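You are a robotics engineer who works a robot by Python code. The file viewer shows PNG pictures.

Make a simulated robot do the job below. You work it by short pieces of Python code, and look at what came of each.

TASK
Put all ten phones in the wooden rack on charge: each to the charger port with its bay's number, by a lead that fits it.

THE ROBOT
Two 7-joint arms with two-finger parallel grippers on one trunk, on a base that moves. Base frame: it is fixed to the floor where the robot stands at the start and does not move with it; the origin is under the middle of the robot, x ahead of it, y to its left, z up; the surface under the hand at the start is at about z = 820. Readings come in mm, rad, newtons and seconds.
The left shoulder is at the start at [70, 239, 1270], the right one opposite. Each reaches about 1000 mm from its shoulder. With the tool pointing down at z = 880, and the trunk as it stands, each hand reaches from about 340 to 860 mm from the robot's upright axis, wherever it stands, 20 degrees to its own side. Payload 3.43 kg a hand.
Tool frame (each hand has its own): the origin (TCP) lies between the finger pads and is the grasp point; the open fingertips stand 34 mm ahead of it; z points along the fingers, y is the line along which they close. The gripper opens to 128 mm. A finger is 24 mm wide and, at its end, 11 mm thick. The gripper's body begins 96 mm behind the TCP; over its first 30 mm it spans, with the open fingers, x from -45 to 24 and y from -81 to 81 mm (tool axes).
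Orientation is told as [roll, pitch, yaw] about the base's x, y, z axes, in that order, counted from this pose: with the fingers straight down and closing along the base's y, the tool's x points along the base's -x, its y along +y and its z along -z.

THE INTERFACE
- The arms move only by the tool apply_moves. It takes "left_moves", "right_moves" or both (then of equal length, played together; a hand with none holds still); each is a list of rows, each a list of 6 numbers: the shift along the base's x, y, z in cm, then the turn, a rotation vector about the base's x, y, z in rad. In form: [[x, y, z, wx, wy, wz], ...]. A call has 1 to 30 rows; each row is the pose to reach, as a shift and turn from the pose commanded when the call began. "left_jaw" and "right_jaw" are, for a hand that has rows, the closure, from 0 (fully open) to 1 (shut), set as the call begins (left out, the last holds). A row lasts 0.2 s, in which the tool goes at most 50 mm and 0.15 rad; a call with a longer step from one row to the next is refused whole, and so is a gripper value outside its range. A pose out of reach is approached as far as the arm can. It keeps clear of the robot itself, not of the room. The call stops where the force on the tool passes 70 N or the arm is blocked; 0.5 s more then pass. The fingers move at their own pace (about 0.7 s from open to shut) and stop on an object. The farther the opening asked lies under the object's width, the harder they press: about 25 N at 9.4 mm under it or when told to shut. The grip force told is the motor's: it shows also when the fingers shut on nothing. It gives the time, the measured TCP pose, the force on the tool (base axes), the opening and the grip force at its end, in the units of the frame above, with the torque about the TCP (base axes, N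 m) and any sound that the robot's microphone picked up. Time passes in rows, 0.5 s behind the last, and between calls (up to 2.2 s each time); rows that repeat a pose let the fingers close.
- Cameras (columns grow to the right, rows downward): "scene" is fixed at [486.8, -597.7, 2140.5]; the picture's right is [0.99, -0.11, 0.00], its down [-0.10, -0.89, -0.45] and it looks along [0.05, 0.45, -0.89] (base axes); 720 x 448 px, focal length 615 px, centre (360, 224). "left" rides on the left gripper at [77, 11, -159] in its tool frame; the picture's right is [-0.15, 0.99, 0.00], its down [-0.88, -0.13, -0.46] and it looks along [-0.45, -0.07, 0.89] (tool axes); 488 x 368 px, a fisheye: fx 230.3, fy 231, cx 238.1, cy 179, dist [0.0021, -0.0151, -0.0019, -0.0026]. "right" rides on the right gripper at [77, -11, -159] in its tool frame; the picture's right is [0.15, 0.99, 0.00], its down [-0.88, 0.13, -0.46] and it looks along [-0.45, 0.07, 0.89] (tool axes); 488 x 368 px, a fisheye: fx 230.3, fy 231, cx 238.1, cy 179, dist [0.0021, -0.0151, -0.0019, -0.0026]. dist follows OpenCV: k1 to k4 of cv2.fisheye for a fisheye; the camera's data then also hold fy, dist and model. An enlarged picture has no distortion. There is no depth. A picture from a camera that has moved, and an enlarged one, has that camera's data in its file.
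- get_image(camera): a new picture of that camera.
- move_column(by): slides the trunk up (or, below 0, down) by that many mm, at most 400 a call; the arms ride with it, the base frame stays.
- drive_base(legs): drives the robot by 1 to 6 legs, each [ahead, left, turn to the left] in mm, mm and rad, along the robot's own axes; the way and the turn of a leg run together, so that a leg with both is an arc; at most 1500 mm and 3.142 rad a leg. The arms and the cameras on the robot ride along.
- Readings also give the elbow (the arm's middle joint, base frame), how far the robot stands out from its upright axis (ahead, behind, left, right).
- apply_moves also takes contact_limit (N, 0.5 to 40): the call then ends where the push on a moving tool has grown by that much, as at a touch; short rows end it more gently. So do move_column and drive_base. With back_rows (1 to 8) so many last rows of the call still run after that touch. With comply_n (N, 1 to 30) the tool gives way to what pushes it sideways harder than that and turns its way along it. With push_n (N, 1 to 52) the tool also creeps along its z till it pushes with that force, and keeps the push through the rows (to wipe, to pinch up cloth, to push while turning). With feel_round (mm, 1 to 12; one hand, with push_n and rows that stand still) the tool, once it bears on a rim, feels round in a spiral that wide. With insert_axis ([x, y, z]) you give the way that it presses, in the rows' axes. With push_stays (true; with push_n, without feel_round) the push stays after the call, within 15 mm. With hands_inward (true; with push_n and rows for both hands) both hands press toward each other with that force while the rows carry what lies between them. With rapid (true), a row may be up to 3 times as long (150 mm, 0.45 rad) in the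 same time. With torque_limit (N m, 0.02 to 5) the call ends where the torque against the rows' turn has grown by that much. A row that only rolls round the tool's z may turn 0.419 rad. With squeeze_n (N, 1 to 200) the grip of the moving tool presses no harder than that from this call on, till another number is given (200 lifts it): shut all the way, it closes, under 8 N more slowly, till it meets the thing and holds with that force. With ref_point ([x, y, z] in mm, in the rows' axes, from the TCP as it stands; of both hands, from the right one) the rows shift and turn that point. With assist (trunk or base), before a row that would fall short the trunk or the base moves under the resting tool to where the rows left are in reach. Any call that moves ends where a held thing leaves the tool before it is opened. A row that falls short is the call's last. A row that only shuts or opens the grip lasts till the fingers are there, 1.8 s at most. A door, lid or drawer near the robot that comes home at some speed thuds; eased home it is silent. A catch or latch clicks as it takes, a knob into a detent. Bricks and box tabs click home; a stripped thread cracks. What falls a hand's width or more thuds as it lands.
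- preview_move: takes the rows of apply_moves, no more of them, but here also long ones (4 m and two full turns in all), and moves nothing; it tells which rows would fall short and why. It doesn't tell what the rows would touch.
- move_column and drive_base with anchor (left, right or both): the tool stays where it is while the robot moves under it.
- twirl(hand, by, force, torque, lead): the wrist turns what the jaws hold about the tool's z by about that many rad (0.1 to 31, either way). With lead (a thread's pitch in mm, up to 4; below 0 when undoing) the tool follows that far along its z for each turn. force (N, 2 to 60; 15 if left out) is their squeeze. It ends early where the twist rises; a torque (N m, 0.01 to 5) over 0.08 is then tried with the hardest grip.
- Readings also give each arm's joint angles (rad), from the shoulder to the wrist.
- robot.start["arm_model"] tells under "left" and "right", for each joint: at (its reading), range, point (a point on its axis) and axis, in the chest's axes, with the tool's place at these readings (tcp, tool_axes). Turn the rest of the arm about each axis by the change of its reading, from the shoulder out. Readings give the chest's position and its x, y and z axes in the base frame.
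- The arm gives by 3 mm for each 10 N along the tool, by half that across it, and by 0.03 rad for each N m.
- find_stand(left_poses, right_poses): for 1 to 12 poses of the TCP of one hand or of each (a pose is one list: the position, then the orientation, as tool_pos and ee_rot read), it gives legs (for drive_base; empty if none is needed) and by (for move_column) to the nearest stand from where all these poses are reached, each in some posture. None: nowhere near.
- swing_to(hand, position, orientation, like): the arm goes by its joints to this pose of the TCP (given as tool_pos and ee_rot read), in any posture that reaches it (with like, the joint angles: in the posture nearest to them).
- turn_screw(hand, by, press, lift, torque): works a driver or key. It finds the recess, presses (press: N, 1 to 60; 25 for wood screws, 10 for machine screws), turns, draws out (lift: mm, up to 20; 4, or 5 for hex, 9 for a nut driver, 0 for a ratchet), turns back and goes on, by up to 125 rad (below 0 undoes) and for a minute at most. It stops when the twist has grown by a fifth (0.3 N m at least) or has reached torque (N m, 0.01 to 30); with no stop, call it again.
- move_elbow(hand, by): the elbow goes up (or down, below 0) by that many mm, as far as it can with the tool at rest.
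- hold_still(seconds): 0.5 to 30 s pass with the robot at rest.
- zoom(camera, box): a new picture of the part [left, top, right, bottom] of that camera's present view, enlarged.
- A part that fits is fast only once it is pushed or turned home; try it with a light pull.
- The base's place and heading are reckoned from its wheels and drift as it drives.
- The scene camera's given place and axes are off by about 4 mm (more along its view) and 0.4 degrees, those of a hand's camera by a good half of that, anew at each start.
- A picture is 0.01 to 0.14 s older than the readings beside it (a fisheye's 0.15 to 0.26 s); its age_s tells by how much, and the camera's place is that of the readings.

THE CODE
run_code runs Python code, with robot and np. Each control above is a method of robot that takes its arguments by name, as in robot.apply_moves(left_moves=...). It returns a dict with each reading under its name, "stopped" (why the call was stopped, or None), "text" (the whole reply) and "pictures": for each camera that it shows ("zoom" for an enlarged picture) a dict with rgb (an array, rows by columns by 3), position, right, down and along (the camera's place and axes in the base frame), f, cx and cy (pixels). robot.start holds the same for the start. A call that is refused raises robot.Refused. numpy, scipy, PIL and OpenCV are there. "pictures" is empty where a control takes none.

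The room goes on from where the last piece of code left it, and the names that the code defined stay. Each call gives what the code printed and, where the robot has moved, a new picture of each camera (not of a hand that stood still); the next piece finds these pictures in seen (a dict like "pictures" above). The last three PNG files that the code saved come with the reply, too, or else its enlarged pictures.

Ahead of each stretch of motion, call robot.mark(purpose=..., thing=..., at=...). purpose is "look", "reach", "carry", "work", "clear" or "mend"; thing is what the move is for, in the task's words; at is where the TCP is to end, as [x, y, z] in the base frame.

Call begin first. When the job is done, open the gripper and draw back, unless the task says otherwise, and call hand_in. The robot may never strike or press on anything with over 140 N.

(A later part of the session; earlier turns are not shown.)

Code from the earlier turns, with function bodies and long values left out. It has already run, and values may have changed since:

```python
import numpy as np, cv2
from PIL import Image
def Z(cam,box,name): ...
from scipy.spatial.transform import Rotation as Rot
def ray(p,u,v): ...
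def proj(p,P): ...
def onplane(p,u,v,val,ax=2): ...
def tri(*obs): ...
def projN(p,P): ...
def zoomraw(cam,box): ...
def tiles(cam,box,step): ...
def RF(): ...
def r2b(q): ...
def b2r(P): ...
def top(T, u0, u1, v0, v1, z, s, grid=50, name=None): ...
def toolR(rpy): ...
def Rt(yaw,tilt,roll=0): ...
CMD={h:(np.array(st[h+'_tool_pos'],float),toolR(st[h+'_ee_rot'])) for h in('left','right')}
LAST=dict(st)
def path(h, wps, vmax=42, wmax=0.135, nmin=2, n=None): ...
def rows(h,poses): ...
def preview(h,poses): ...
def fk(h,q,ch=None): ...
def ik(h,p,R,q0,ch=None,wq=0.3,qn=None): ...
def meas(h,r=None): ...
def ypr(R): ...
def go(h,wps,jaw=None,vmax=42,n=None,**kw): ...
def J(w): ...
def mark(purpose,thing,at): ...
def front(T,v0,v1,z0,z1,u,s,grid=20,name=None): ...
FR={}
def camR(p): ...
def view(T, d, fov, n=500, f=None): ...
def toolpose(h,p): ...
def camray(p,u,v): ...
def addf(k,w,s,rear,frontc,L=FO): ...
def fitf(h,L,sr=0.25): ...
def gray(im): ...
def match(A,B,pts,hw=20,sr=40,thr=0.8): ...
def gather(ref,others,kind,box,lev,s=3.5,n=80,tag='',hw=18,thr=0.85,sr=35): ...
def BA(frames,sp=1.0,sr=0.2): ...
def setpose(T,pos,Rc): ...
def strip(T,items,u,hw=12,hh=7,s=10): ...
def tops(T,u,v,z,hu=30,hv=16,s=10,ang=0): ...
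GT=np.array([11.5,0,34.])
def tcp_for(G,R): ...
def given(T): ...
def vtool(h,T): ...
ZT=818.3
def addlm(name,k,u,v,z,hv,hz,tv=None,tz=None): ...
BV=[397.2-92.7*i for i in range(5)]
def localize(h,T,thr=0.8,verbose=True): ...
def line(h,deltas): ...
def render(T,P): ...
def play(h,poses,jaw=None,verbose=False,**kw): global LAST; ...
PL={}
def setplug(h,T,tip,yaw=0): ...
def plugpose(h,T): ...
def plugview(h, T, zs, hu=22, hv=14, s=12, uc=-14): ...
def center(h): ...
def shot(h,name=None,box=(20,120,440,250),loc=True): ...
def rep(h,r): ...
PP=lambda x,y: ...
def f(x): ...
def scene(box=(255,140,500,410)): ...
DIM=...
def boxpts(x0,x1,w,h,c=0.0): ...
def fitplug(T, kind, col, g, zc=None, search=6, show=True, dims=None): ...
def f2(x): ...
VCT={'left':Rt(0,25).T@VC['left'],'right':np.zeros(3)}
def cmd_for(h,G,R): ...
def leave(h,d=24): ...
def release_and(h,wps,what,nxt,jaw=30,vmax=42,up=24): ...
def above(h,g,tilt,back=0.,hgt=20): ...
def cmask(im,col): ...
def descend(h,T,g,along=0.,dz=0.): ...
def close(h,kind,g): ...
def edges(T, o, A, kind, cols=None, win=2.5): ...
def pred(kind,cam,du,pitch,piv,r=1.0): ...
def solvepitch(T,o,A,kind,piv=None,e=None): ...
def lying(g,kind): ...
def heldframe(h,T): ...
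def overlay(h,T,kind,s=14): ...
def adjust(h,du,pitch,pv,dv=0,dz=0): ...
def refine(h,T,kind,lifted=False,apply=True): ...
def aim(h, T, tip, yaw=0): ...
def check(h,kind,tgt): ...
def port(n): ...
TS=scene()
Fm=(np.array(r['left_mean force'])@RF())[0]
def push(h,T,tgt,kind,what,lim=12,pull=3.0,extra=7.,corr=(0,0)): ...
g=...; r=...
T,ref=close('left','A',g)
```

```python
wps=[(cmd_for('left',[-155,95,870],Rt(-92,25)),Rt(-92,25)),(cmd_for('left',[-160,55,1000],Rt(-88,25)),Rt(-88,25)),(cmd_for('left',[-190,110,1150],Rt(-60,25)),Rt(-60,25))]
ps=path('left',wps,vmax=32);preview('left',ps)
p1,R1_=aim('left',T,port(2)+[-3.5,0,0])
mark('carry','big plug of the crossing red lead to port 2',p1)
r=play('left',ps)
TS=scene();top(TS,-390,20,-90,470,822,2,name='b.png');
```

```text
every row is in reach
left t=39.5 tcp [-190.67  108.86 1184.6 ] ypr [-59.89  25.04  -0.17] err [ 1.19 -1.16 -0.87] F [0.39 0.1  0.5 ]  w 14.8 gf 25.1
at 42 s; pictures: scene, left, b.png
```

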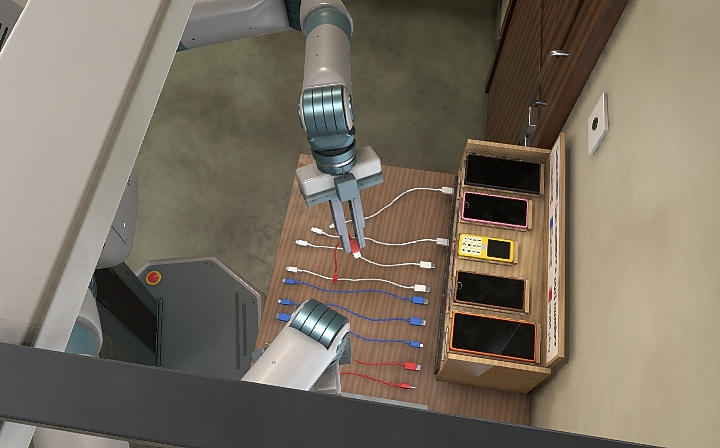

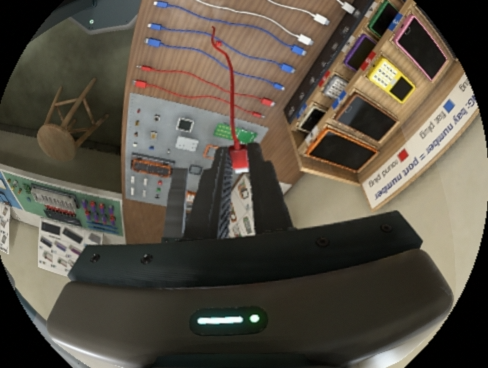

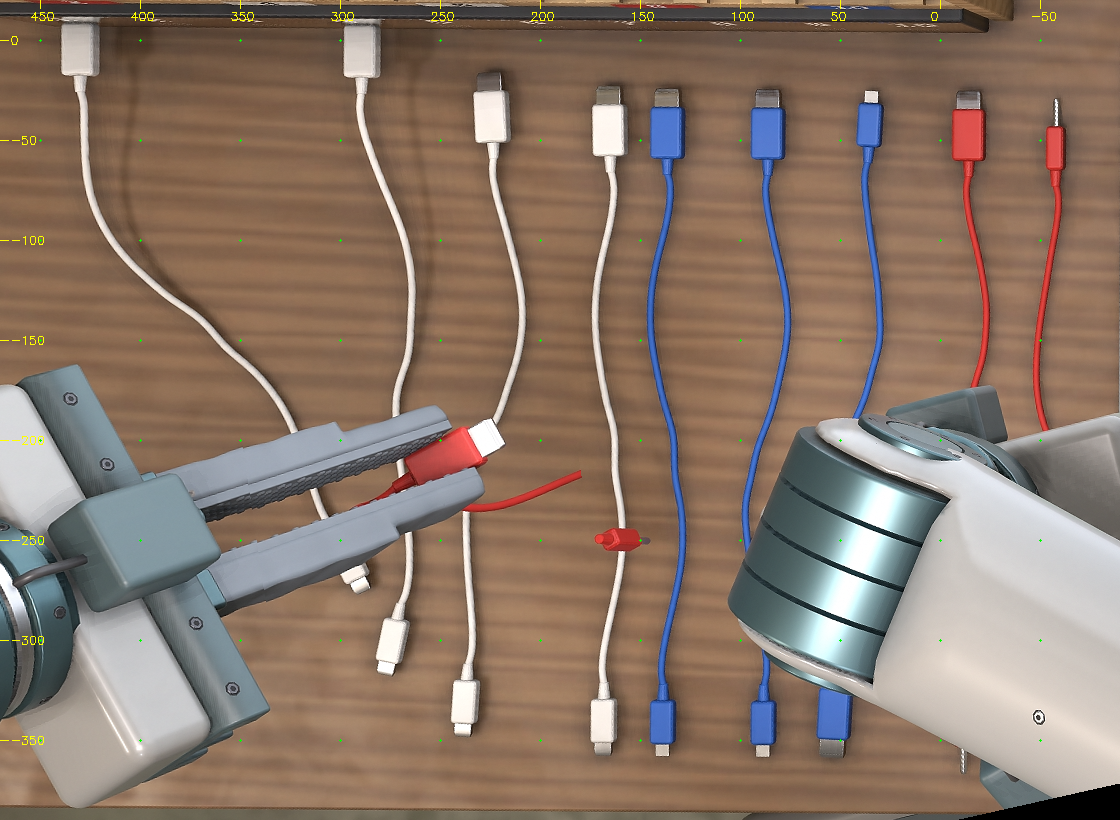

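```python
def lay(h,p1,R1,vt,first=(),vmax=34,u0=-225):
    vp=b2r(p1)[1];w=list(first)
    for (u,z,f) in((u0,1125,0),(u0+70,1050,0.25),(-85,945,0.6),(-55,868,0.92)):
        w.append((cmd_for(h,[u,vt+(vp-vt)*f,z],R1),R1))
    ps=path(h,w+[(p1+RF()@[-7,0,2],R1)],vmax=vmax)
    return ps+[(p1+RF()@[-2.5,0,0.5],R1),(p1,R1)]
ps=lay('left',p1,R1_,392,first=[(cmd_for('left',[-220,290,1160],Rt(-20,25)),Rt(-20,25))]);print(len(ps));preview('left',ps)
r=play('left',ps)
T=check('left','A',port(2))
TS=scene();top(TS,-390,20,-90,470,822,2,name='b.png');
```

```text
22
every row is in reach
left t=49.0 tcp [-33.73 375.88 872.1 ] ypr [ 0.1  26.07 -0.  ] err [ 0.57 -0.05 -1.29] F [-0.06 -0.53  0.2 ]  w 14.8 gf 24.6
loc 20 dx [ 0.38  0.56 -0.47] drot [ 0.19 -0.03 -0.04] med mrad 0.31 ['d1', 'd2', 'd3', 'p3', 'd4', 'd5', 'p5', 'd6', 'p6', 'd7', 'p7', 'd8', 'p8', 'd9', 'p9', 'd10', 'p10', 'l4', 'l8', 'l10']
vision tcp [-36.42 378.27 872.6 ] ypr [-0.12 25.96 -0.24] G [-31.87 378.12 837.  ] | vis-cmd [-2.11  2.34 -0.78]
edges [ -3.75 -37.4 ] level [ -3.86 -37.33] du -0.07 pitch 0.48
tip [  1.31 378.13 839.67] to go [ 3.24 -4.32  0.66] plug rot [ 0.32 -0.05  0.04]
at 50 s; pictures: scene, left, a.png, b.png
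```

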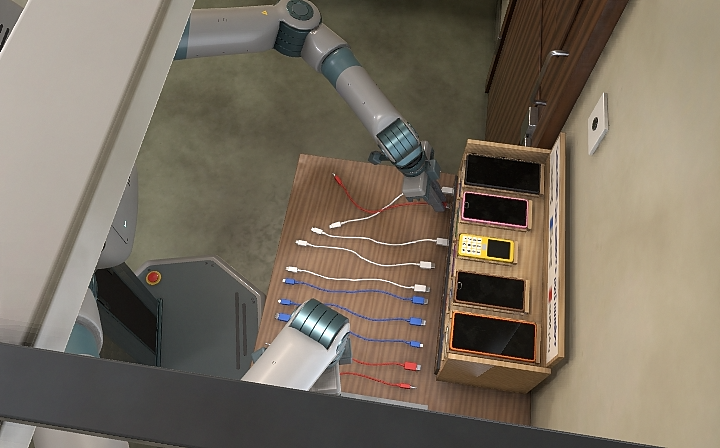

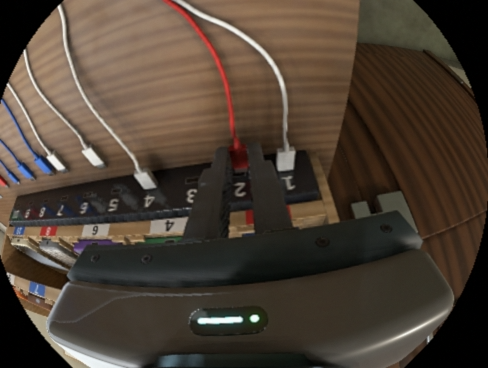

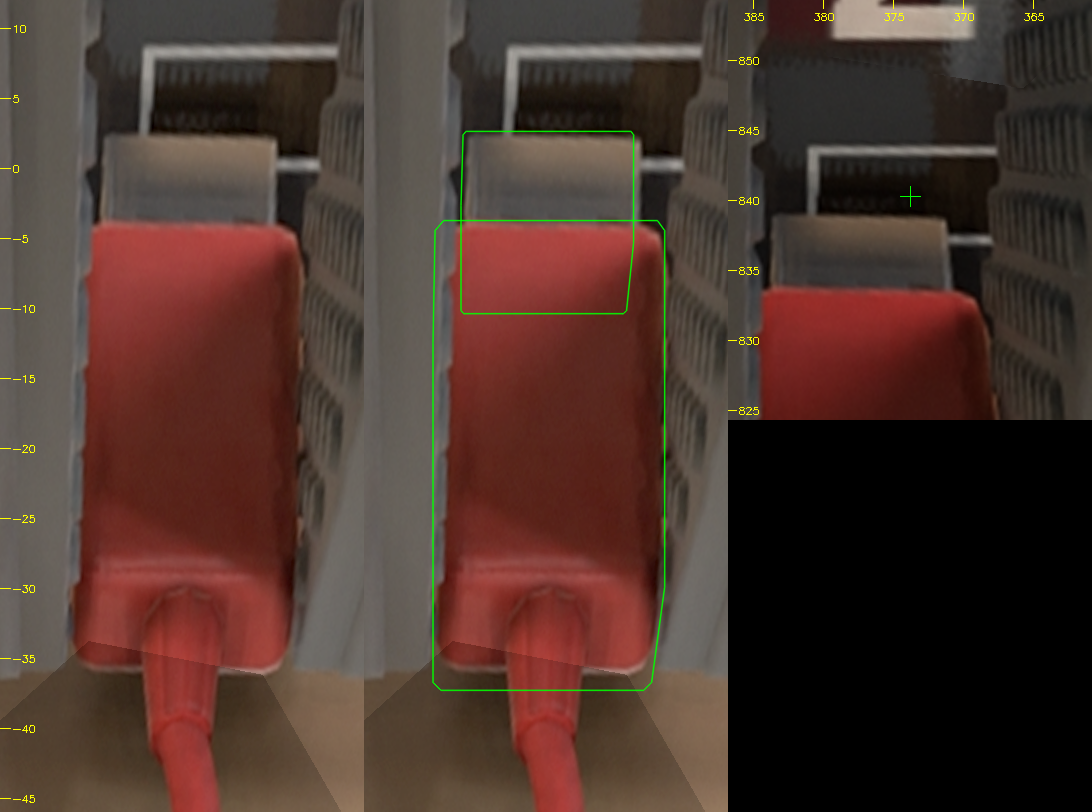

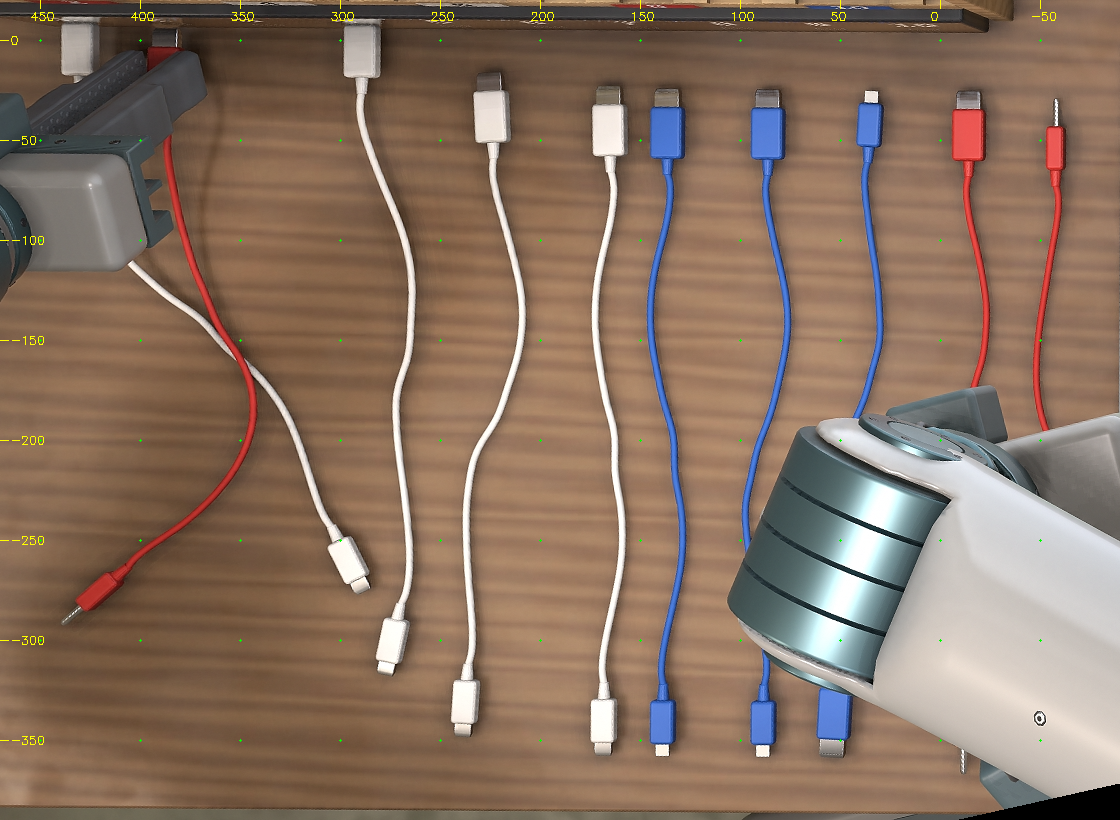

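```python
adjust('left',0,0,(0,0),dv=-0.5,dz=-0.15)
T,ok=push('left',T,port(2),'A','big plug of the red lead into port 2')
```

```text
>> heard: snap | stopped in row 17 (left hand): the force on the tool changed by as much as was asked; the commanded pose now lies on the row's line, as far along as the tool got
left t=53.5 tcp [-21.61 371.57 872.5 ] ypr [ 0.1  25.21  0.11] err [-5.54 -0.54 -1.7 ] F [-2.03  1.01  1.5 ]  w 14.8 gf 25.0
advanced [12.13 -4.31  0.4 ] needed 11.237220493255354
left t=54.4 tcp [-21.7  371.54 872.3 ] ypr [ 0.1  25.55  0.06] err [ 2.21 -0.07 -1.49] F [ 3.16 -0.19  0.3 ] Fmean [ 1.81 -0.52  0.51] w 14.8 gf 25.3
loc 18 dx [-0.59 -1.   -0.96] drot [-0.02 -0.07  0.03] med mrad 0.20 ['d1', 'd2', 'd3', 'p3', 'd4', 'd5', 'p5', 'd6', 'p6', 'd7', 'p7', 'd8', 'p8', 'd9', 'p9', 'p10', 'l4', 'l8']
vision tcp [-24.42 373.92 873.42] ypr [-0.1  25.38 -0.15] G [-20.24 373.83 837.77] | vis-cmd [-0.5   2.31 -0.37]
snap tip rel [ 8.42 -0.44 -0.38]
at 54 s; pictures: scene, left, a.png
```

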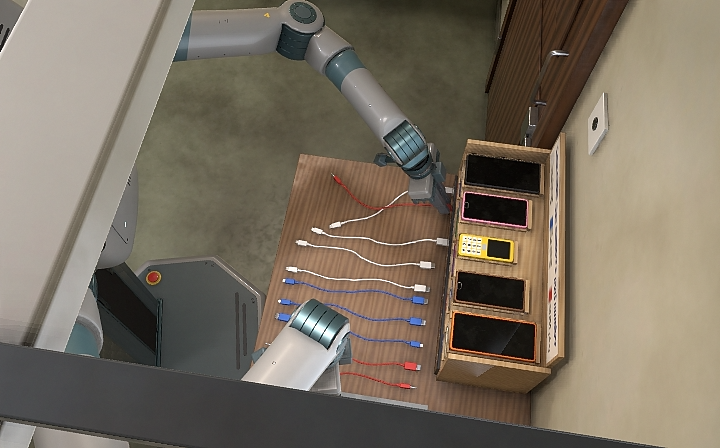

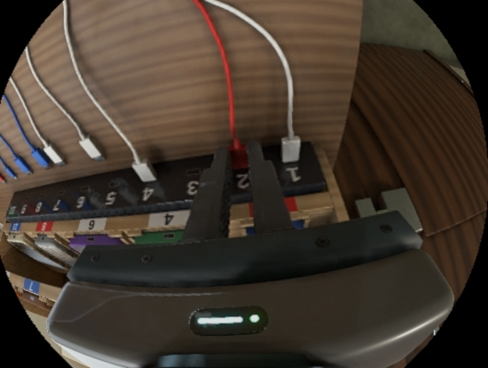

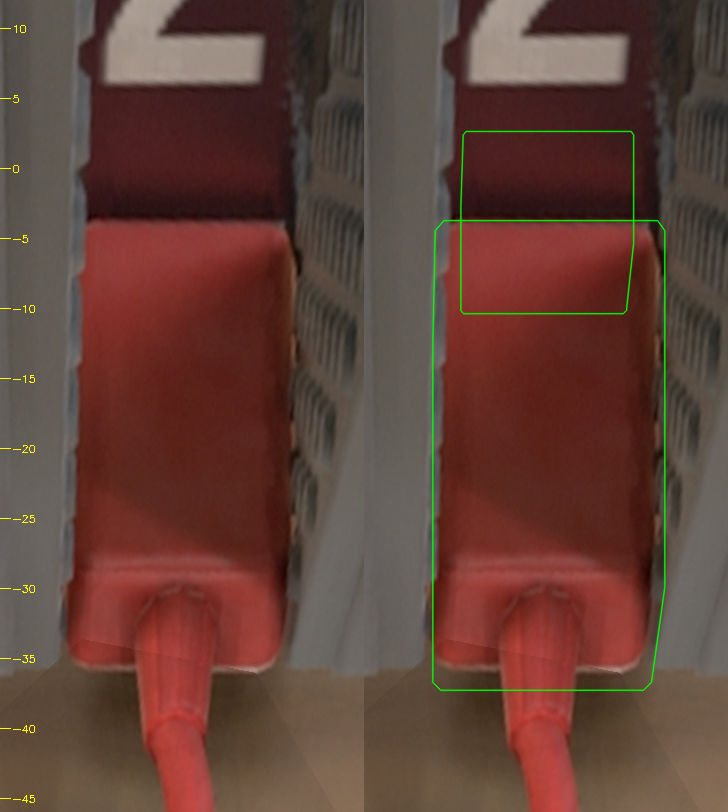

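```python
def symc(T,g,hv,hz,sr=2.5,s=12):
    # centre of a symmetric outline near g=(u,v,z), on the plane u=g[0]
    c=np.array(g,float)
    for it in range(3):
        im=gray(front(T,c[1]-hv-sr,c[1]+hv+sr,c[2]-hz-sr,c[2]+hz+sr,c[0],s,grid=0));n=int(round(sr*s))
        t=im[n:-n,n:-n][::-1,::-1].copy();cc=cv2.matchTemplate(im,t,cv2.TM_CCOEFF_NORMED);_,m,_,(a,b)=cv2.minMaxLoc(cc)
        c+=[0,-(a-n)/s/2,-(b-n)/s/2]
    return c,m
SK={'R':(3.6,3.6),'C':(6.2,3.4),'M':(5.2,2.7)}
KIND={1:'C',2:'R',3:'M',4:'C',5:'R',6:'C',7:'M',8:'R',9:'C',10:'M'}
COL={'C':'W','R':'R','M':'B'}
def socket(n,frames,g=None,show=None):
    g=np.array([14,BV[(n-1)//2],901.7 if n%2==0 else 981.7]) if g is None else g
    A=np.zeros((3,3));b=np.zeros(3);obs=[]
    for T in frames:
        c,m=symc(T,g,*SK[KIND[n]]);o=b2r(T[0]['position']);d=(c-o)/np.linalg.norm(c-o);M=(np.eye(3)-np.outer(d,d));w=(300/np.linalg.norm(c-o))**2;A+=M*w;b+=M@o*w;obs.append((c,m,o,M))
        if show is not None: show.append(strip(T,[c[1:]],c[0],8,6,12))
    X=np.linalg.solve(A+np.diag([1e-3,0,0]),b+[1e-3*g[0],0,0])
    print(n,'X',X,[(c[1:],round(m,2),round(float(np.linalg.norm(M@(X-o))),2)) for c,m,o,M in obs]);return X
sh=[]
for n in(2,4,8,10,9): socket(n,[FR['L1'],FR['L2']],show=sh)
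for n in(3,7): socket(n,[FR['L1'],FR['L0']],show=sh)
Image.fromarray(np.vstack([np.hstack(sh[0::2]),np.hstack(sh[1::2])])).save('a.png')
TS=scene((280,150,400,225));g,im=fitplug(TS,'R','R',(-269,412,130));Image.fromarray(im).save('b.png')
g[2]-=360
w=above('left',g,10,back=7)
wps=[leave('left'),(tcp_for([-120,385,930],Rt(-70,18)),Rt(-70,18)),(tcp_for([-220,395,900],Rt(-170,12)),Rt(-170,12)),w]
ps=path('left',wps);print(len(ps));preview('left',ps[::2]+[ps[-1]])
q,e=ik('left',w[0],w[1],np.array(LAST['left_joint angles'])-[0,0,0,0,0,0,3.8]);print(q,e)
```

```text
2 X [ 13.82 396.92 901.17] [(array([396.91, 900.99]), 0.96, 0.03), (array([396.91, 901.08]), 0.98, 0.02)]
4 X [ 14.5  304.35 900.43] [(array([304.58, 900.87]), 0.99, 0.01), (array([304.5 , 900.74]), 1.0, 0.01)]
8 X [ 14.56 119.08 900.32] [(array([119.68, 900.83]), 0.95, 0.02), (array([119.64, 900.66]), 0.75, 0.01)]
10 X [ 14.36  26.38 900.24] [(array([ 26.9 , 900.58]), 0.99, 0.02), (array([ 26.86, 900.45]), 0.99, 0.01)]
9 X [ 14.42  26.56 980.82] [(array([ 27.11, 981.08]), 0.98, 0.01), (array([ 27.15, 980.95]), 0.86, 0.01)]
3 X [ 13.49 304.9  981.47] [(array([304.67, 981.16]), 1.0, 0.0), (array([304.42, 980.49]), 0.97, 0.01)]
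7 X [ 13.93 119.86 981.24] [(array([119.77, 981.2 ]), 0.64, 0.02), (array([119.77, 981.12]), 0.94, 0.02)]
plug R R [-268.97  412.53  138.97] score 280
31
left hand would fall short: row 13, 14, 15, 16, 17 (row 13: joint 6, 7 at its end (1 is at the shoulder); short by 3.0 mm and 1.1 rad; another posture of the arm reaches the last pose; with assist the robot looks for a place from which the rows are in reach)
[ 1.32  0.57 -1.67  1.81  1.36 -1.56 -2.84] 0.00023979194715360234
at 54 s; pictures: scene, a.png, b.png
```

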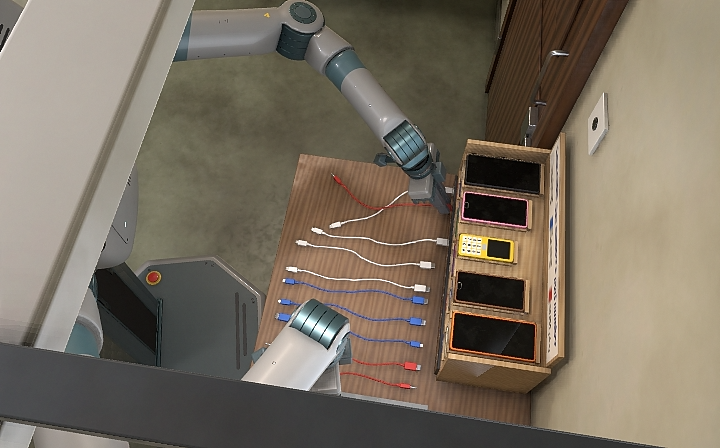

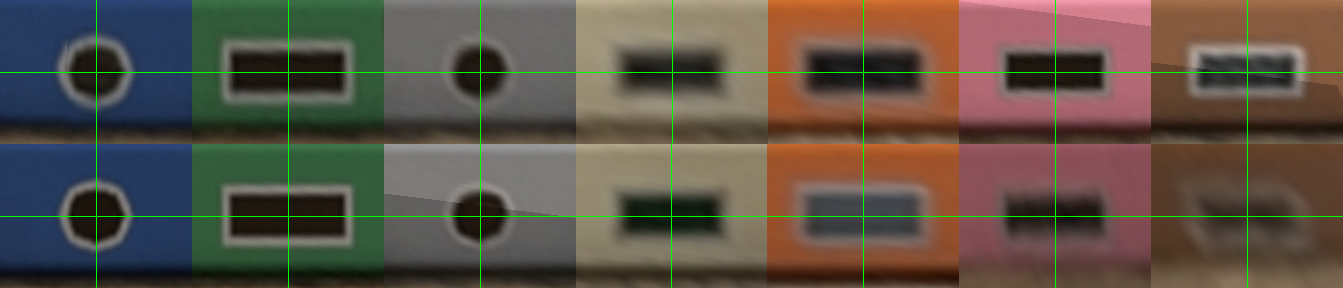

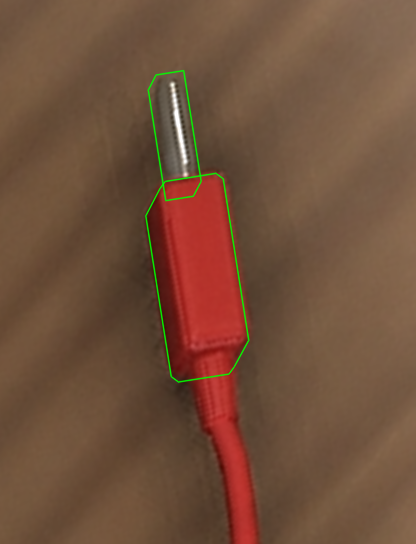

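```python
def rows(h,poses):
    p0,Rc=CMD[h];out=[];prev=np.zeros(3)
    for p,R in poses:
        rv=Rot.from_matrix(R@Rc.T).as_rotvec();a=np.linalg.norm(rv)
        if a>1e-6:
            alt=rv*(a-2*np.pi)/a
            if np.linalg.norm(alt-prev)<np.linalg.norm(rv-prev): rv=alt
        prev=rv;out.append(list(map(float,np.r_[(p-p0)/10,rv])))
    return out
ps=path('left',wps);print(len(ps));preview('left',ps[1:]);print(np.array(rows('left',ps))[-10:])
```

```text
31
every row is in reach
[[-17.82   6.9    6.76   0.33  -0.04  -2.75]
 [-18.45   7.21   6.38   0.35  -0.05  -2.88]
 [-19.05   7.54   5.96   0.37  -0.08  -3.01]
 [-19.62   7.89   5.35   0.39  -0.11  -3.14]
 [-20.17   8.27   4.56   0.4   -0.15  -3.27]
 [-20.69   8.66   3.62   0.42  -0.19  -3.4 ]
 [-21.2    9.06   2.58   0.43  -0.23  -3.53]
 [-21.67   9.48   1.47   0.45  -0.28  -3.66]
 [-22.04   9.82   0.56   0.46  -0.31  -3.76]
 [-22.21   9.99   0.1    0.47  -0.34  -3.81]]
at 54 s; pictures: scene
```

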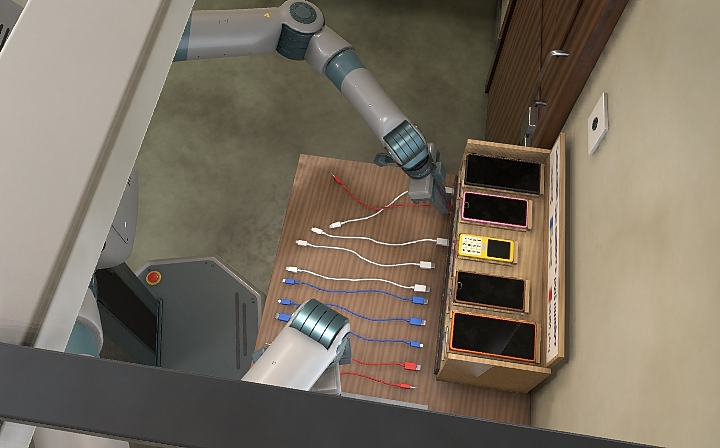

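```python
def release_and(h,wps,what,nxt,jaw=30,jaw2=None,vmax=42,up=24,n=None):
    l=leave(h,up)
    mark('clear',what,l[0]);play(h,[CMD[h]],jaw=J(jaw))
    mark('reach',nxt,wps[-1][0]);ps=path(h,[l]+wps,vmax=vmax,n=n)
    if len(ps)>30: ps=path(h,[l]+wps,vmax=vmax,n=27)
    print(len(ps),'rows');return play(h,ps,jaw=None if jaw2 is None else J(jaw2))
r=release_and('left',wps[1:],'plug in port 2','round plug of the red lead',jaw=26)
T=shot('left','N2',box=(0,0),loc=False);g,im=fitplug(T,'R','R',g);Image.fromarray(im).save('a.png');solvepitch(T,*lying(g,'R'),'R');print(LAST['left_joint angles'])
```

```text
left t=55.0 tcp [-24.55 372.13 873.4 ] ypr [ 0.1  25.55  0.06] err [-0.64  0.51 -0.39] F [-0.15  0.17  0.2 ] Fmean [ 1.34 -0.03 -0.1 ] w 25.9 gf 0.0
28 rows
left t=61.2 tcp [-262.59  410.11  874.3 ] ypr [139.22   9.4    0.11] err [ 1.76 -0.52 -0.51] F [ 0.34 -0.12 -0.5 ]  w 25.9 gf 0.1
vision tcp [-259.28  408.61  875.95] ypr [138.96   9.18  -0.3 ] G [-254.7   404.85  840.55] | vis-cmd [ 5.07 -2.02  1.14]
plug R R [-266.4   408.07 -220.52] score 241
edges [-11.75 -35.5 ] level [-11.87 -37.71] du -1.35 pitch -15.47
[1.382, 0.567, -1.758, 1.826, 1.389, -1.491, -2.824]
at 61 s; pictures: scene, left, a.png
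```

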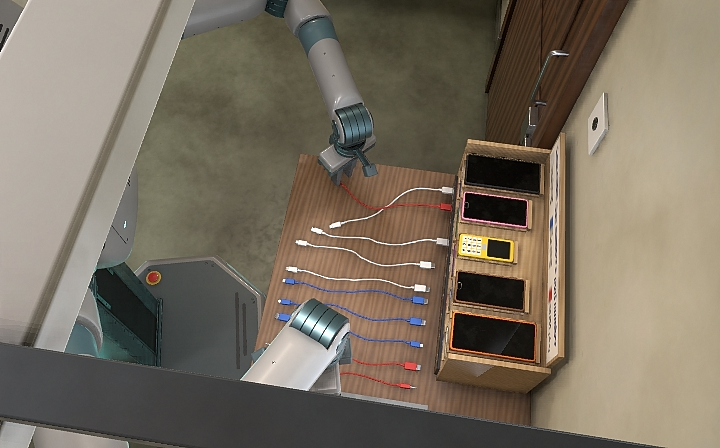

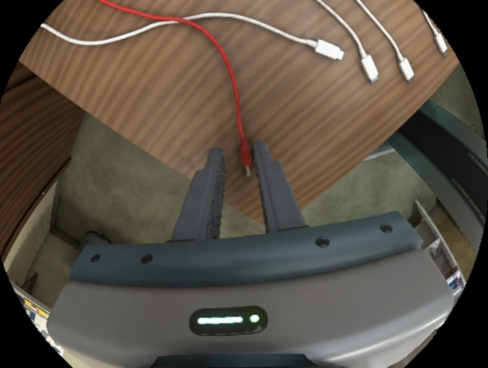

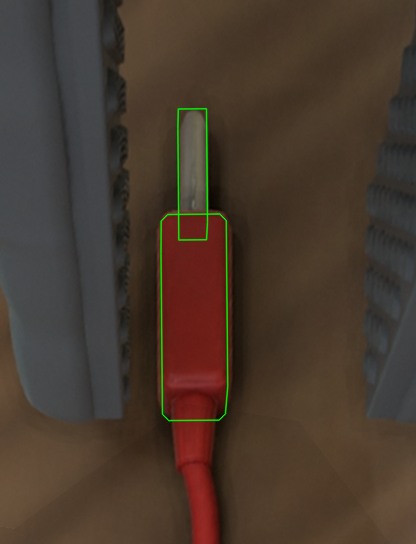

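```python
# pin height from the early views
A=[];b=[]
for T_ in(FR['L0'],FR['L1'],FR['L2'],FR['L3'],FR['L4'],FR['L5']):
    im=tops(T_,-148.5,423,822.5,3,8,20,90).astype(float);pr=(im[...,2]/im[...,0]).mean(0);pr=np.clip(pr-np.median(pr)-0.12,0,0.15)
    x=(pr*np.arange(len(pr))).sum()/pr.sum();u=-148.5-(8-(x+.5)/20);o=b2r(T_[0]['position']);t=(u-o[0])/(o[2]-822.5);A.append([1,t]);b.append(u);print(round(u,2),round(t,2))
print(np.linalg.lstsq(np.array(A),np.array(b),rcond=None)[0])
DIM['R'].update(W=9,H=8.5)
g,im=fitplug(T,'R','R',g)
def touchdown(h,T,g,along):
    p,Rv=vtool(h,T);pc,Rc=CMD[h]
    dy=((g[2]-ypr(Rv)[0]+180)%360)-180;Rz=Rot.from_euler('z',dy,degrees=True).as_matrix()
    a=np.radians(g[2]);e=np.array([np.cos(a),np.sin(a),0])
    G=np.array([g[0],g[1],ZT+2.2+3.0])+e*along;d=r2b(G)-(Rz@Rv)@GT-p
    print('descend',d@RF(),'dyaw %.1f'%dy);ps=[]
    for fz,fx in((0.2,0.4),(0.45,0.75),(0.7,0.95),(0.9,1),(1,1)): ps.append((pc+d*[fx,fx,fz],Rot.from_euler('z',dy*fx,degrees=True).as_matrix()@Rc))
    ps+=[(pc+d-[0,0,0.8*i],ps[-1][1]) for i in range(1,11)]
    r=play(h,ps,contact_limit=3);CMD[h]=(CMD[h][0],ps[-1][1]);return r
def tableshot(h,name=None):
    T=shot(h,name,loc=False);p,R=vtool(h,T);tl=np.radians(ypr(R)[1])
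    dz=ZT+2.26*np.cos(tl)-0.8*np.sin(tl)+0.1-b2r(p+R@GT)[2];print('z fix %.2f'%dz)
    setpose(T,T[0]['position']+[0,0,dz],camR(T[0]));return T
def closeP(h,kind,g):
    r=play(h,[CMD[h]]*2,jaw=1);T=tableshot(h);D=DIM[kind]
    p,R=vtool(h,T);yaw=ypr(R)[0];a=np.radians(yaw);e=np.array([np.cos(a),np.sin(a),0]);n=np.array([-e[1],e[0],0])
    G=b2r(p+R@GT);rear=np.array([g[0],g[1],ZT+D['H']/2]);rear=rear-n*((rear-G)@n)
    setplug(h,T,rear+e*(D['L']+D['ml']),yaw);print('rear ahead of G',(rear-G)@e)
    return T
touchdown('left',T,g,-8.5)
T0=tableshot('left');g,im=fitplug(T0,'R','R',g,search=2);Image.fromarray(im).save('b.png')
T=closeP('left','R',g);Image.fromarray(overlay('left',T,'R')).save('a.png')
```

```text
-150.12 0.05
-148.0 0.43
-148.0 0.42
-148.05 0.37
-148.17 0.36
-148.18 0.36
[-150.34    5.8 ]
plug R R [-266.13  407.78 -221.26] score 238
descend [ -5.03  -2.66 -17.05] dyaw -0.2
>> stopped in row 10 (left hand): the force on the tool changed by as much as was asked; the commanded pose now lies on the row's line, as far along as the tool got
left t=63.8 tcp [-269.54  407.83  855.3 ] ypr [139.22   9.4    0.11] err [-0.15 -0.14  5.54] F [-0.32  0.02  0.4 ]  w 25.9 gf 0.1
vision tcp [-265.77  405.95  856.97] ypr [138.99   9.25  -0.29] G [-261.22  402.22  821.57] | vis-cmd [ 5.53 -2.4   1.16]
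z fix -1.07
plug R R [-266.55  407.   -221.37] score 232
left t=64.6 tcp [-269.58  407.62  855.5 ] ypr [138.53   9.51   0.11] err [ 1.72 -0.74 -0.31] F [ 0.62  0.37 -0.7 ] Fmean [0.13 0.06 0.17] w 8.0 gf 24.6
vision tcp [-267.37  407.41  857.61] ypr [138.44   9.46  -0.19] G [-262.98  403.68  822.18] | vis-cmd [ 3.93 -0.94  1.8 ]
z fix -1.69
tip in tool [-29.15   0.02  38.69]
rear ahead of G 4.867635583057125
at 65 s; pictures: scene, left, b.png, a.png
```

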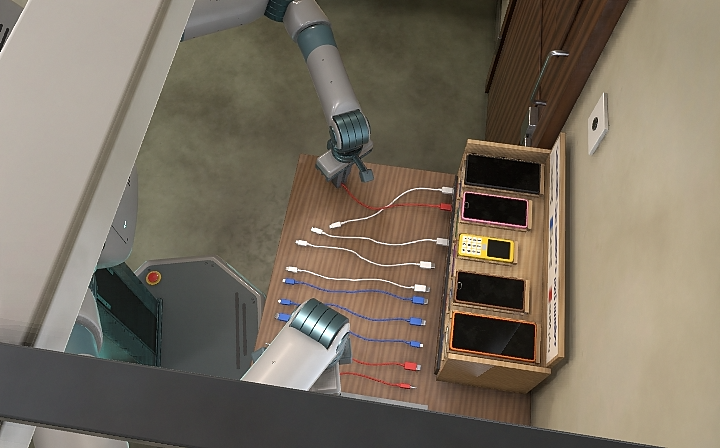

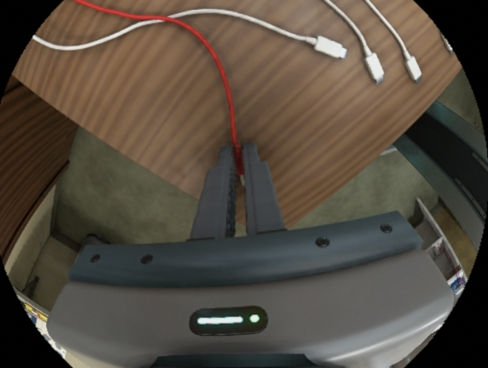

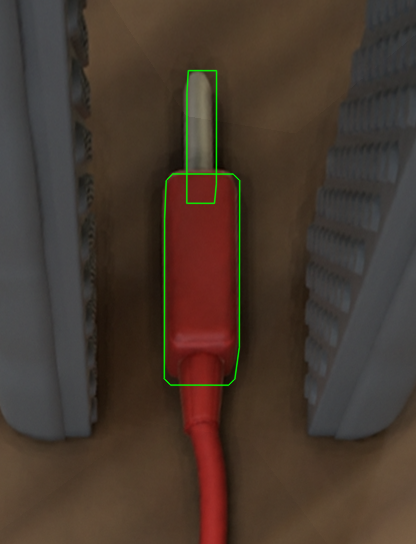

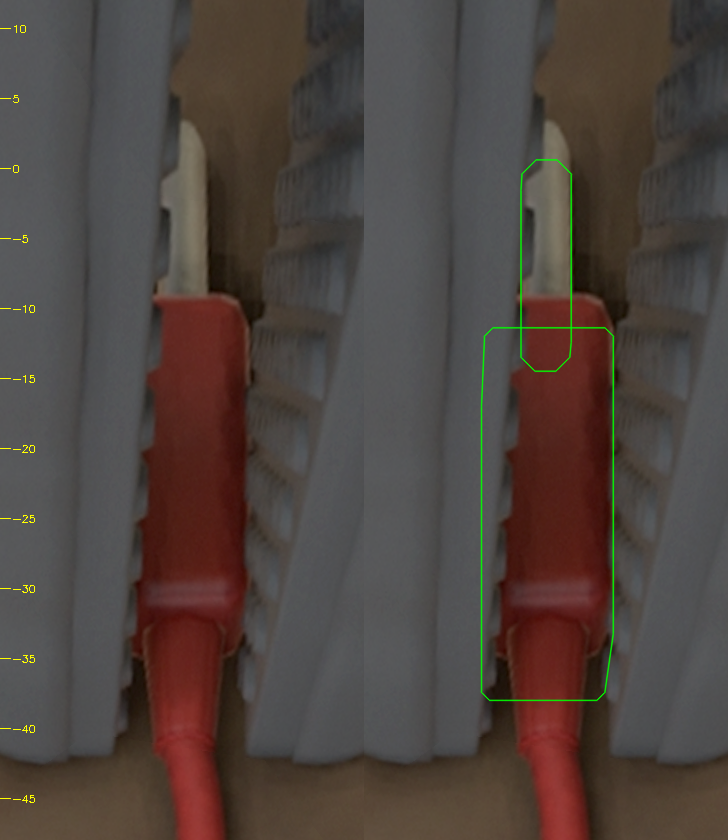

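```python
adjust('left',2.8,0,(0,0))
SO={2:[14.2,396.9,900.85],4:[14.2,304.5,900.65],6:[14.2,212.0,900.6],8:[14.2,119.5,900.55],10:[14.2,26.7,900.4],1:[14.2,397.0,981.1],3:[14.2,304.6,981.05],5:[14.2,212.1,981.0],7:[14.2,119.6,981.0],9:[14.2,26.8,980.9]}
SO={k:np.array(v) for k,v in SO.items()}
def aim0(h,tip):
    # like aim, but with the usual offset between sight and command at the rack
    Rw=RF()@PL[h][1].T
    return r2b(tip)-Rw@PL[h][0]-Rw@VCT[h],Rw@DRC[h]
DRC={'left':Rot.from_rotvec(np.radians([0,0,0])).as_matrix(),'right':np.eye(3)}
def fold(h,n,gap=4.5,side=12,zmid=None):
    p1,R1=aim0(h,SO[n]-[gap,0,0]);p,R=CMD[h];G0=b2r(p+R@GT);G1=b2r(p1+R1@GT);y0=ypr(R)[0];y0=y0-360 if y0>0 else y0;tl=ypr(R1)[1]
    zm=zmid or max(G1[2]+25,935);w=[(p+[0,0,14]+RF()@[3,0,0],Rt(y0+3,ypr(R)[1]))]
    for f,fu,z,sv in((0.25,0.18,0.6,0.5),(0.55,0.48,1,1),(0.85,0.78,None,0.4)):
        G=G0+(G1-G0)*fu;G[1]+=side*sv;G[2]=G0[2]+(zm-G0[2])*z if z else (zm+G1[2])/2
        Rr=Rt(y0*(1-f),tl);w.append((tcp_for(G,Rr),Rr))
    w.append((p1+RF()@[-9,0,1.5],R1))
    ps=path(h,w);
    if len(ps)>28: ps=path(h,w,n=24)
    return ps+[(p1+RF()@[-3,0,0.3],R1),(p1,R1)]
ps=fold('left',2);print(len(ps));preview('left',ps[-30:])
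mark('carry','round plug of the red lead to phone 2',ps[-1][0])
r=play('left',ps)
def checkP(h,n):
    kind=KIND[n];tgt=SO[n];T=shot(h,'P%d'%n,box=(0,0));tip,Rp=plugpose(h,T)
    print('tip',tip,'to go',np.array(tgt)-tip,'plug rot',Rot.from_matrix(Rp).as_rotvec(degrees=True))
    fr=front(T,tgt[1]-11,tgt[1]+11,tgt[2]-20,tgt[2]+12,tgt[0],20,grid=2);fr=np.clip(255*(fr/255.)**0.75,0,255).astype(np.uint8)
    cv2.drawMarker(fr,(11*20,12*20),(0,255,0),cv2.MARKER_CROSS,14,1)
    ov=overlay(h,T,kind);Image.fromarray(np.hstack([ov,np.pad(fr,((0,ov.shape[0]-fr.shape[0]),(0,0),(0,0)))])).save('a.png')
    return T
T=checkP('left',2)
```

```text
30
every row is in reach
left t=71.1 tcp [-21.67 395.36 933.1 ] ypr [-0.24  8.59  0.11] err [ 3.71 -0.05 -0.13] F [-0.57 -0.57  0.  ]  w 8.0 gf 24.9
loc 19 dx [-0.85  0.65 -1.72] drot [ 0.05 -0.13  0.1 ] med mrad 0.24 ['d1', 'd3', 'p3', 'd4', 'd5', 'p5', 'd6', 'p6', 'd7', 'p7', 'd8', 'p8', 'd9', 'p9', 'd10', 'l4', 'l8', 'l10', 'l7']
vision tcp [-24.9  396.41 932.73] ypr [-0.31  8.6  -0.24] G [-31.18 396.3  897.39] | vis-cmd [ 0.48  1.   -0.5 ]
tip [ 12.51 396.06 898.79] to go [1.69 0.84 2.06] plug rot [-0.05  0.86 -0.32]
at 71 s; pictures: scene, left, a.png
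```

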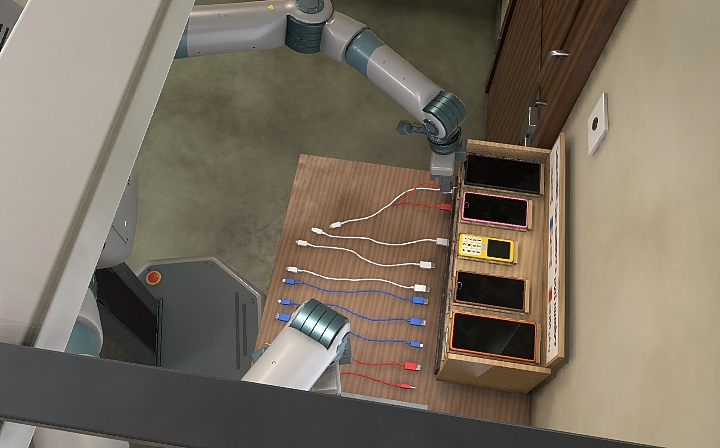

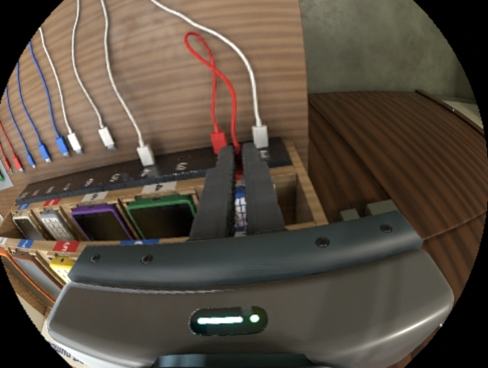

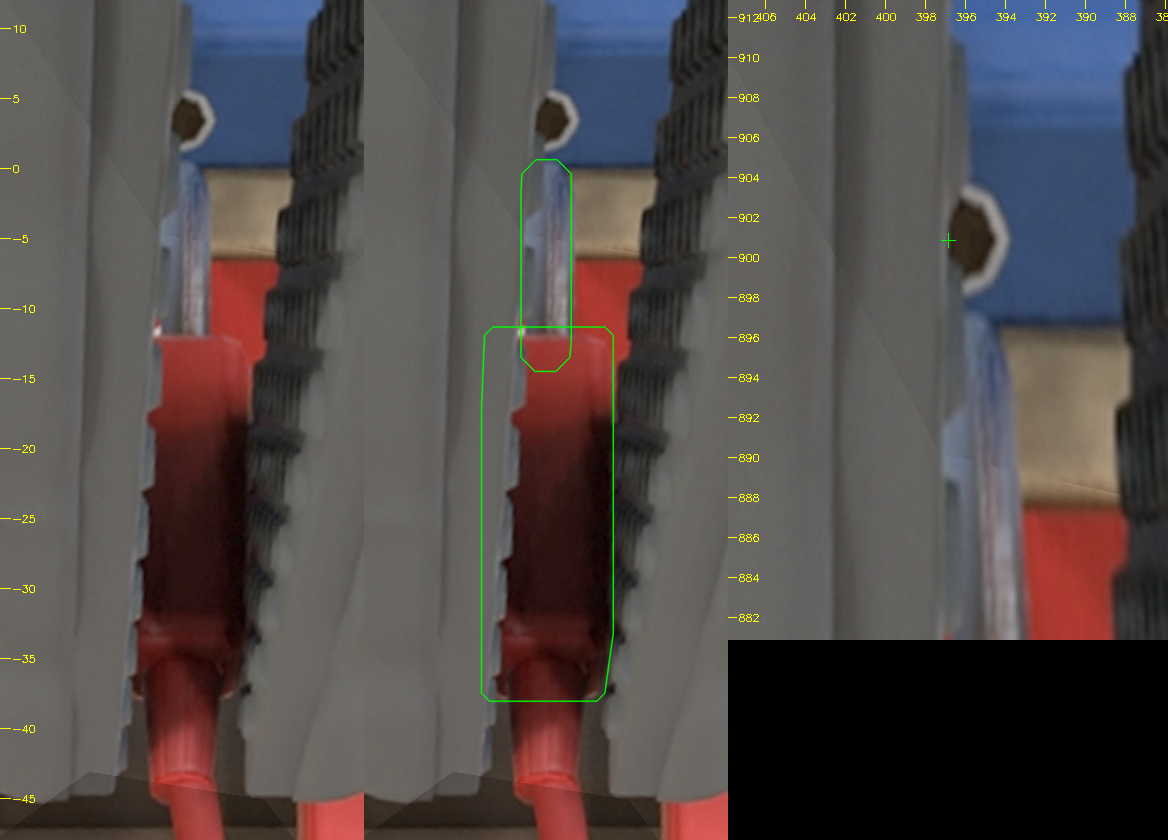

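```python
T,ok=push('left',T,SO[2],'R','round plug of the red lead into phone 2')
```

```text
>> heard: snap | stopped in row 22 (left hand): the force on the tool changed by as much as was asked; the commanded pose now lies on the row's line, as far along as the tool got
left t=75.9 tcp [ -6.45 396.13 933.3 ] ypr [-0.24  7.68 -0.06] err [-3.87 -0.12 -1.99] F [-3.48 -0.93  0.8 ]  w 7.9 gf 24.9
advanced [15.22  0.77  0.2 ] needed 15.691351870797606
left t=77.5 tcp [ -7.23 396.33 934.3 ] ypr [-0.3   8.02 -0.06] err [5.16 0.16 0.87] F [2.67 0.09 0.9 ] Fmean [ 1.   -0.   -0.26] w 7.9 gf 24.5
loc 18 dx [ 0.01 -0.57 -2.08] drot [ 0.02 -0.09  0.02] med mrad 0.24 ['d1', 'd2', 'd3', 'p3', 'd4', 'd5', 'p5', 'd6', 'p6', 'd7', 'p7', 'd8', 'd9', 'd10', 'l4', 'l8', 'l10', 'l3']
vision tcp [ -7.92 397.67 933.82] ypr [-0.46  7.97 -0.34] G [-14.6  397.52 898.55] | vis-cmd [4.46 1.49 0.38]
snap tip rel [14.9   0.25 -1.39]
at 77 s; pictures: scene, left, a.png
```

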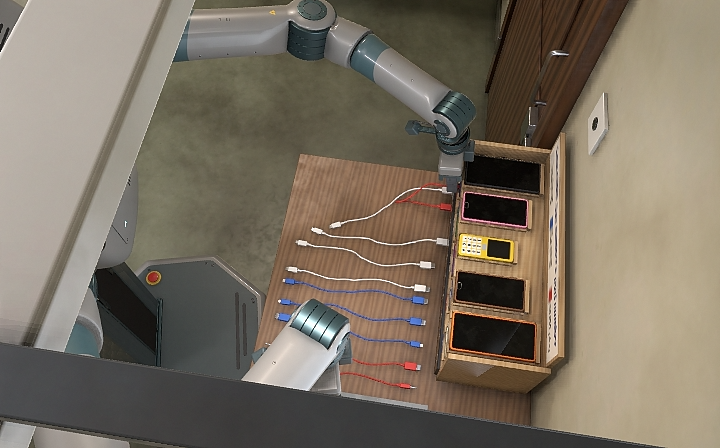

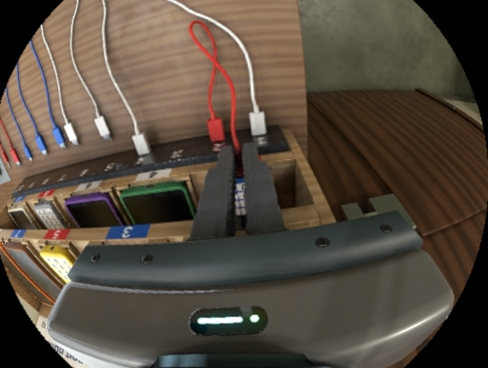

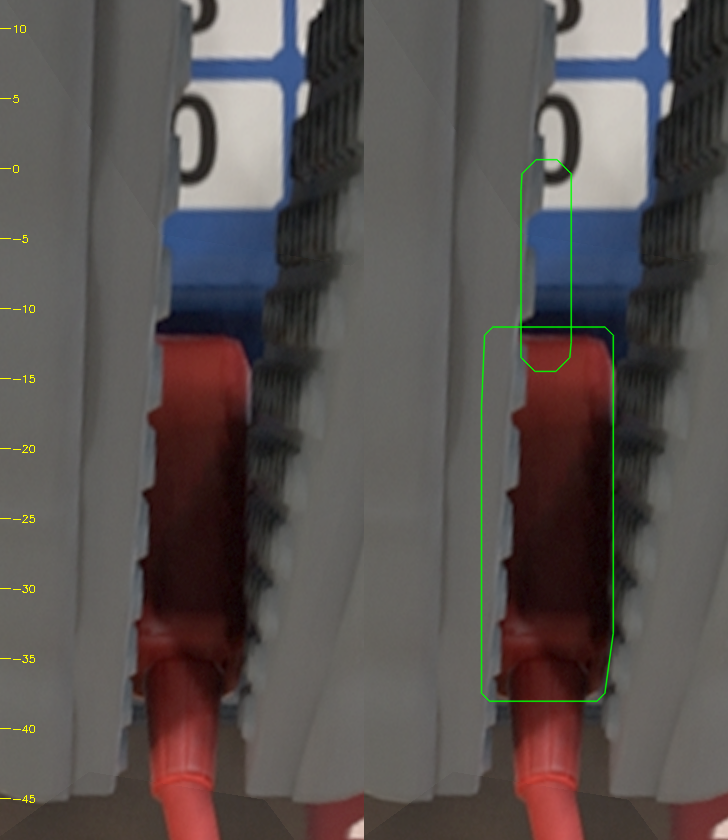

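```python
def leaveP(h):
    p,R=CMD[h];return (p+RF()@[-14,0,22],R)
def release_and(h,wps,what,nxt,jaw=30,jaw2=None,vmax=42,up=24,n=None,phone=False):
    l=leaveP(h) if phone else leave(h,up)
    mark('clear',what,l[0]);play(h,[CMD[h]],jaw=J(jaw))
    mark('reach',nxt,wps[-1][0]);ps=path(h,[l]+wps,vmax=vmax,n=n)
    if len(ps)>30: ps=path(h,[l]+wps,vmax=vmax,n=27)
    print(len(ps),'rows');return play(h,ps,jaw=None if jaw2 is None else J(jaw2))
TS=scene((380,230,460,330));gW4,_=fitplug(TS,'A','W',(-58,165.5,0));gB1,_=fitplug(TS,'A','B',(-59,136.3,0))
g=gW4+[0,2.5,0];w=above('left',g,25)
r=release_and('left',[(tcp_for([-65,330,940],Rt(0,16)),Rt(0,16)),(tcp_for([-72,200,885],Rt(0,24)),Rt(0,24)),w],'plug in phone 2','big plug of the fourth white lead',jaw=24,phone=True,vmax=34)
T=shot('left');g,im=fitplug(T,'A','W',gW4);gB1,im2=fitplug(T,'A','B',gB1);Image.fromarray(np.hstack([im,im2])).save('a.png')
top(T,-100,10,110,250,822,7,grid=10,name='b.png');
```

```text
plug A W [-57.88 164.78   0.02] score 475
plug A B [-59.55 136.17  -0.53] score 473
left t=78.3 tcp [ -7.39 396.19 932.8 ] ypr [-0.3   7.96 -0.06] err [ 5.    0.01 -0.63] F [-0.3  -0.81 -0.3 ] Fmean [ 0.63  0.16 -0.15] w 23.7 gf 0.0
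10 rows
left t=81.8 tcp [-57.67 165.   875.7 ] ypr [-0.13 23.49  0.23] err [ 7.15 -0.68 -0.07] F [ 0.3  -0.33  0.3 ]  w 23.7 gf 0.0
loc 14 dx [-1.38 -0.89 -0.29] drot [-0.02 -0.05  0.01] med mrad 0.35 ['d1', 'd2', 'd3', 'd4', 'd5', 'p8', 'd9', 'p9', 'd10', 'p10', 'l2', 'l4']
vision tcp [-62.1  166.31 875.43] ypr [-0.38 23.15 -0.04] G [-59.31 166.27 839.65] | vis-cmd [ 2.72  0.64 -0.34]
plug A W [-59.05 165.17   0.52] score 476
plug A B [-60.55 136.32  -1.61] score 307
at 82 s; pictures: scene, left, a.png, b.png
```

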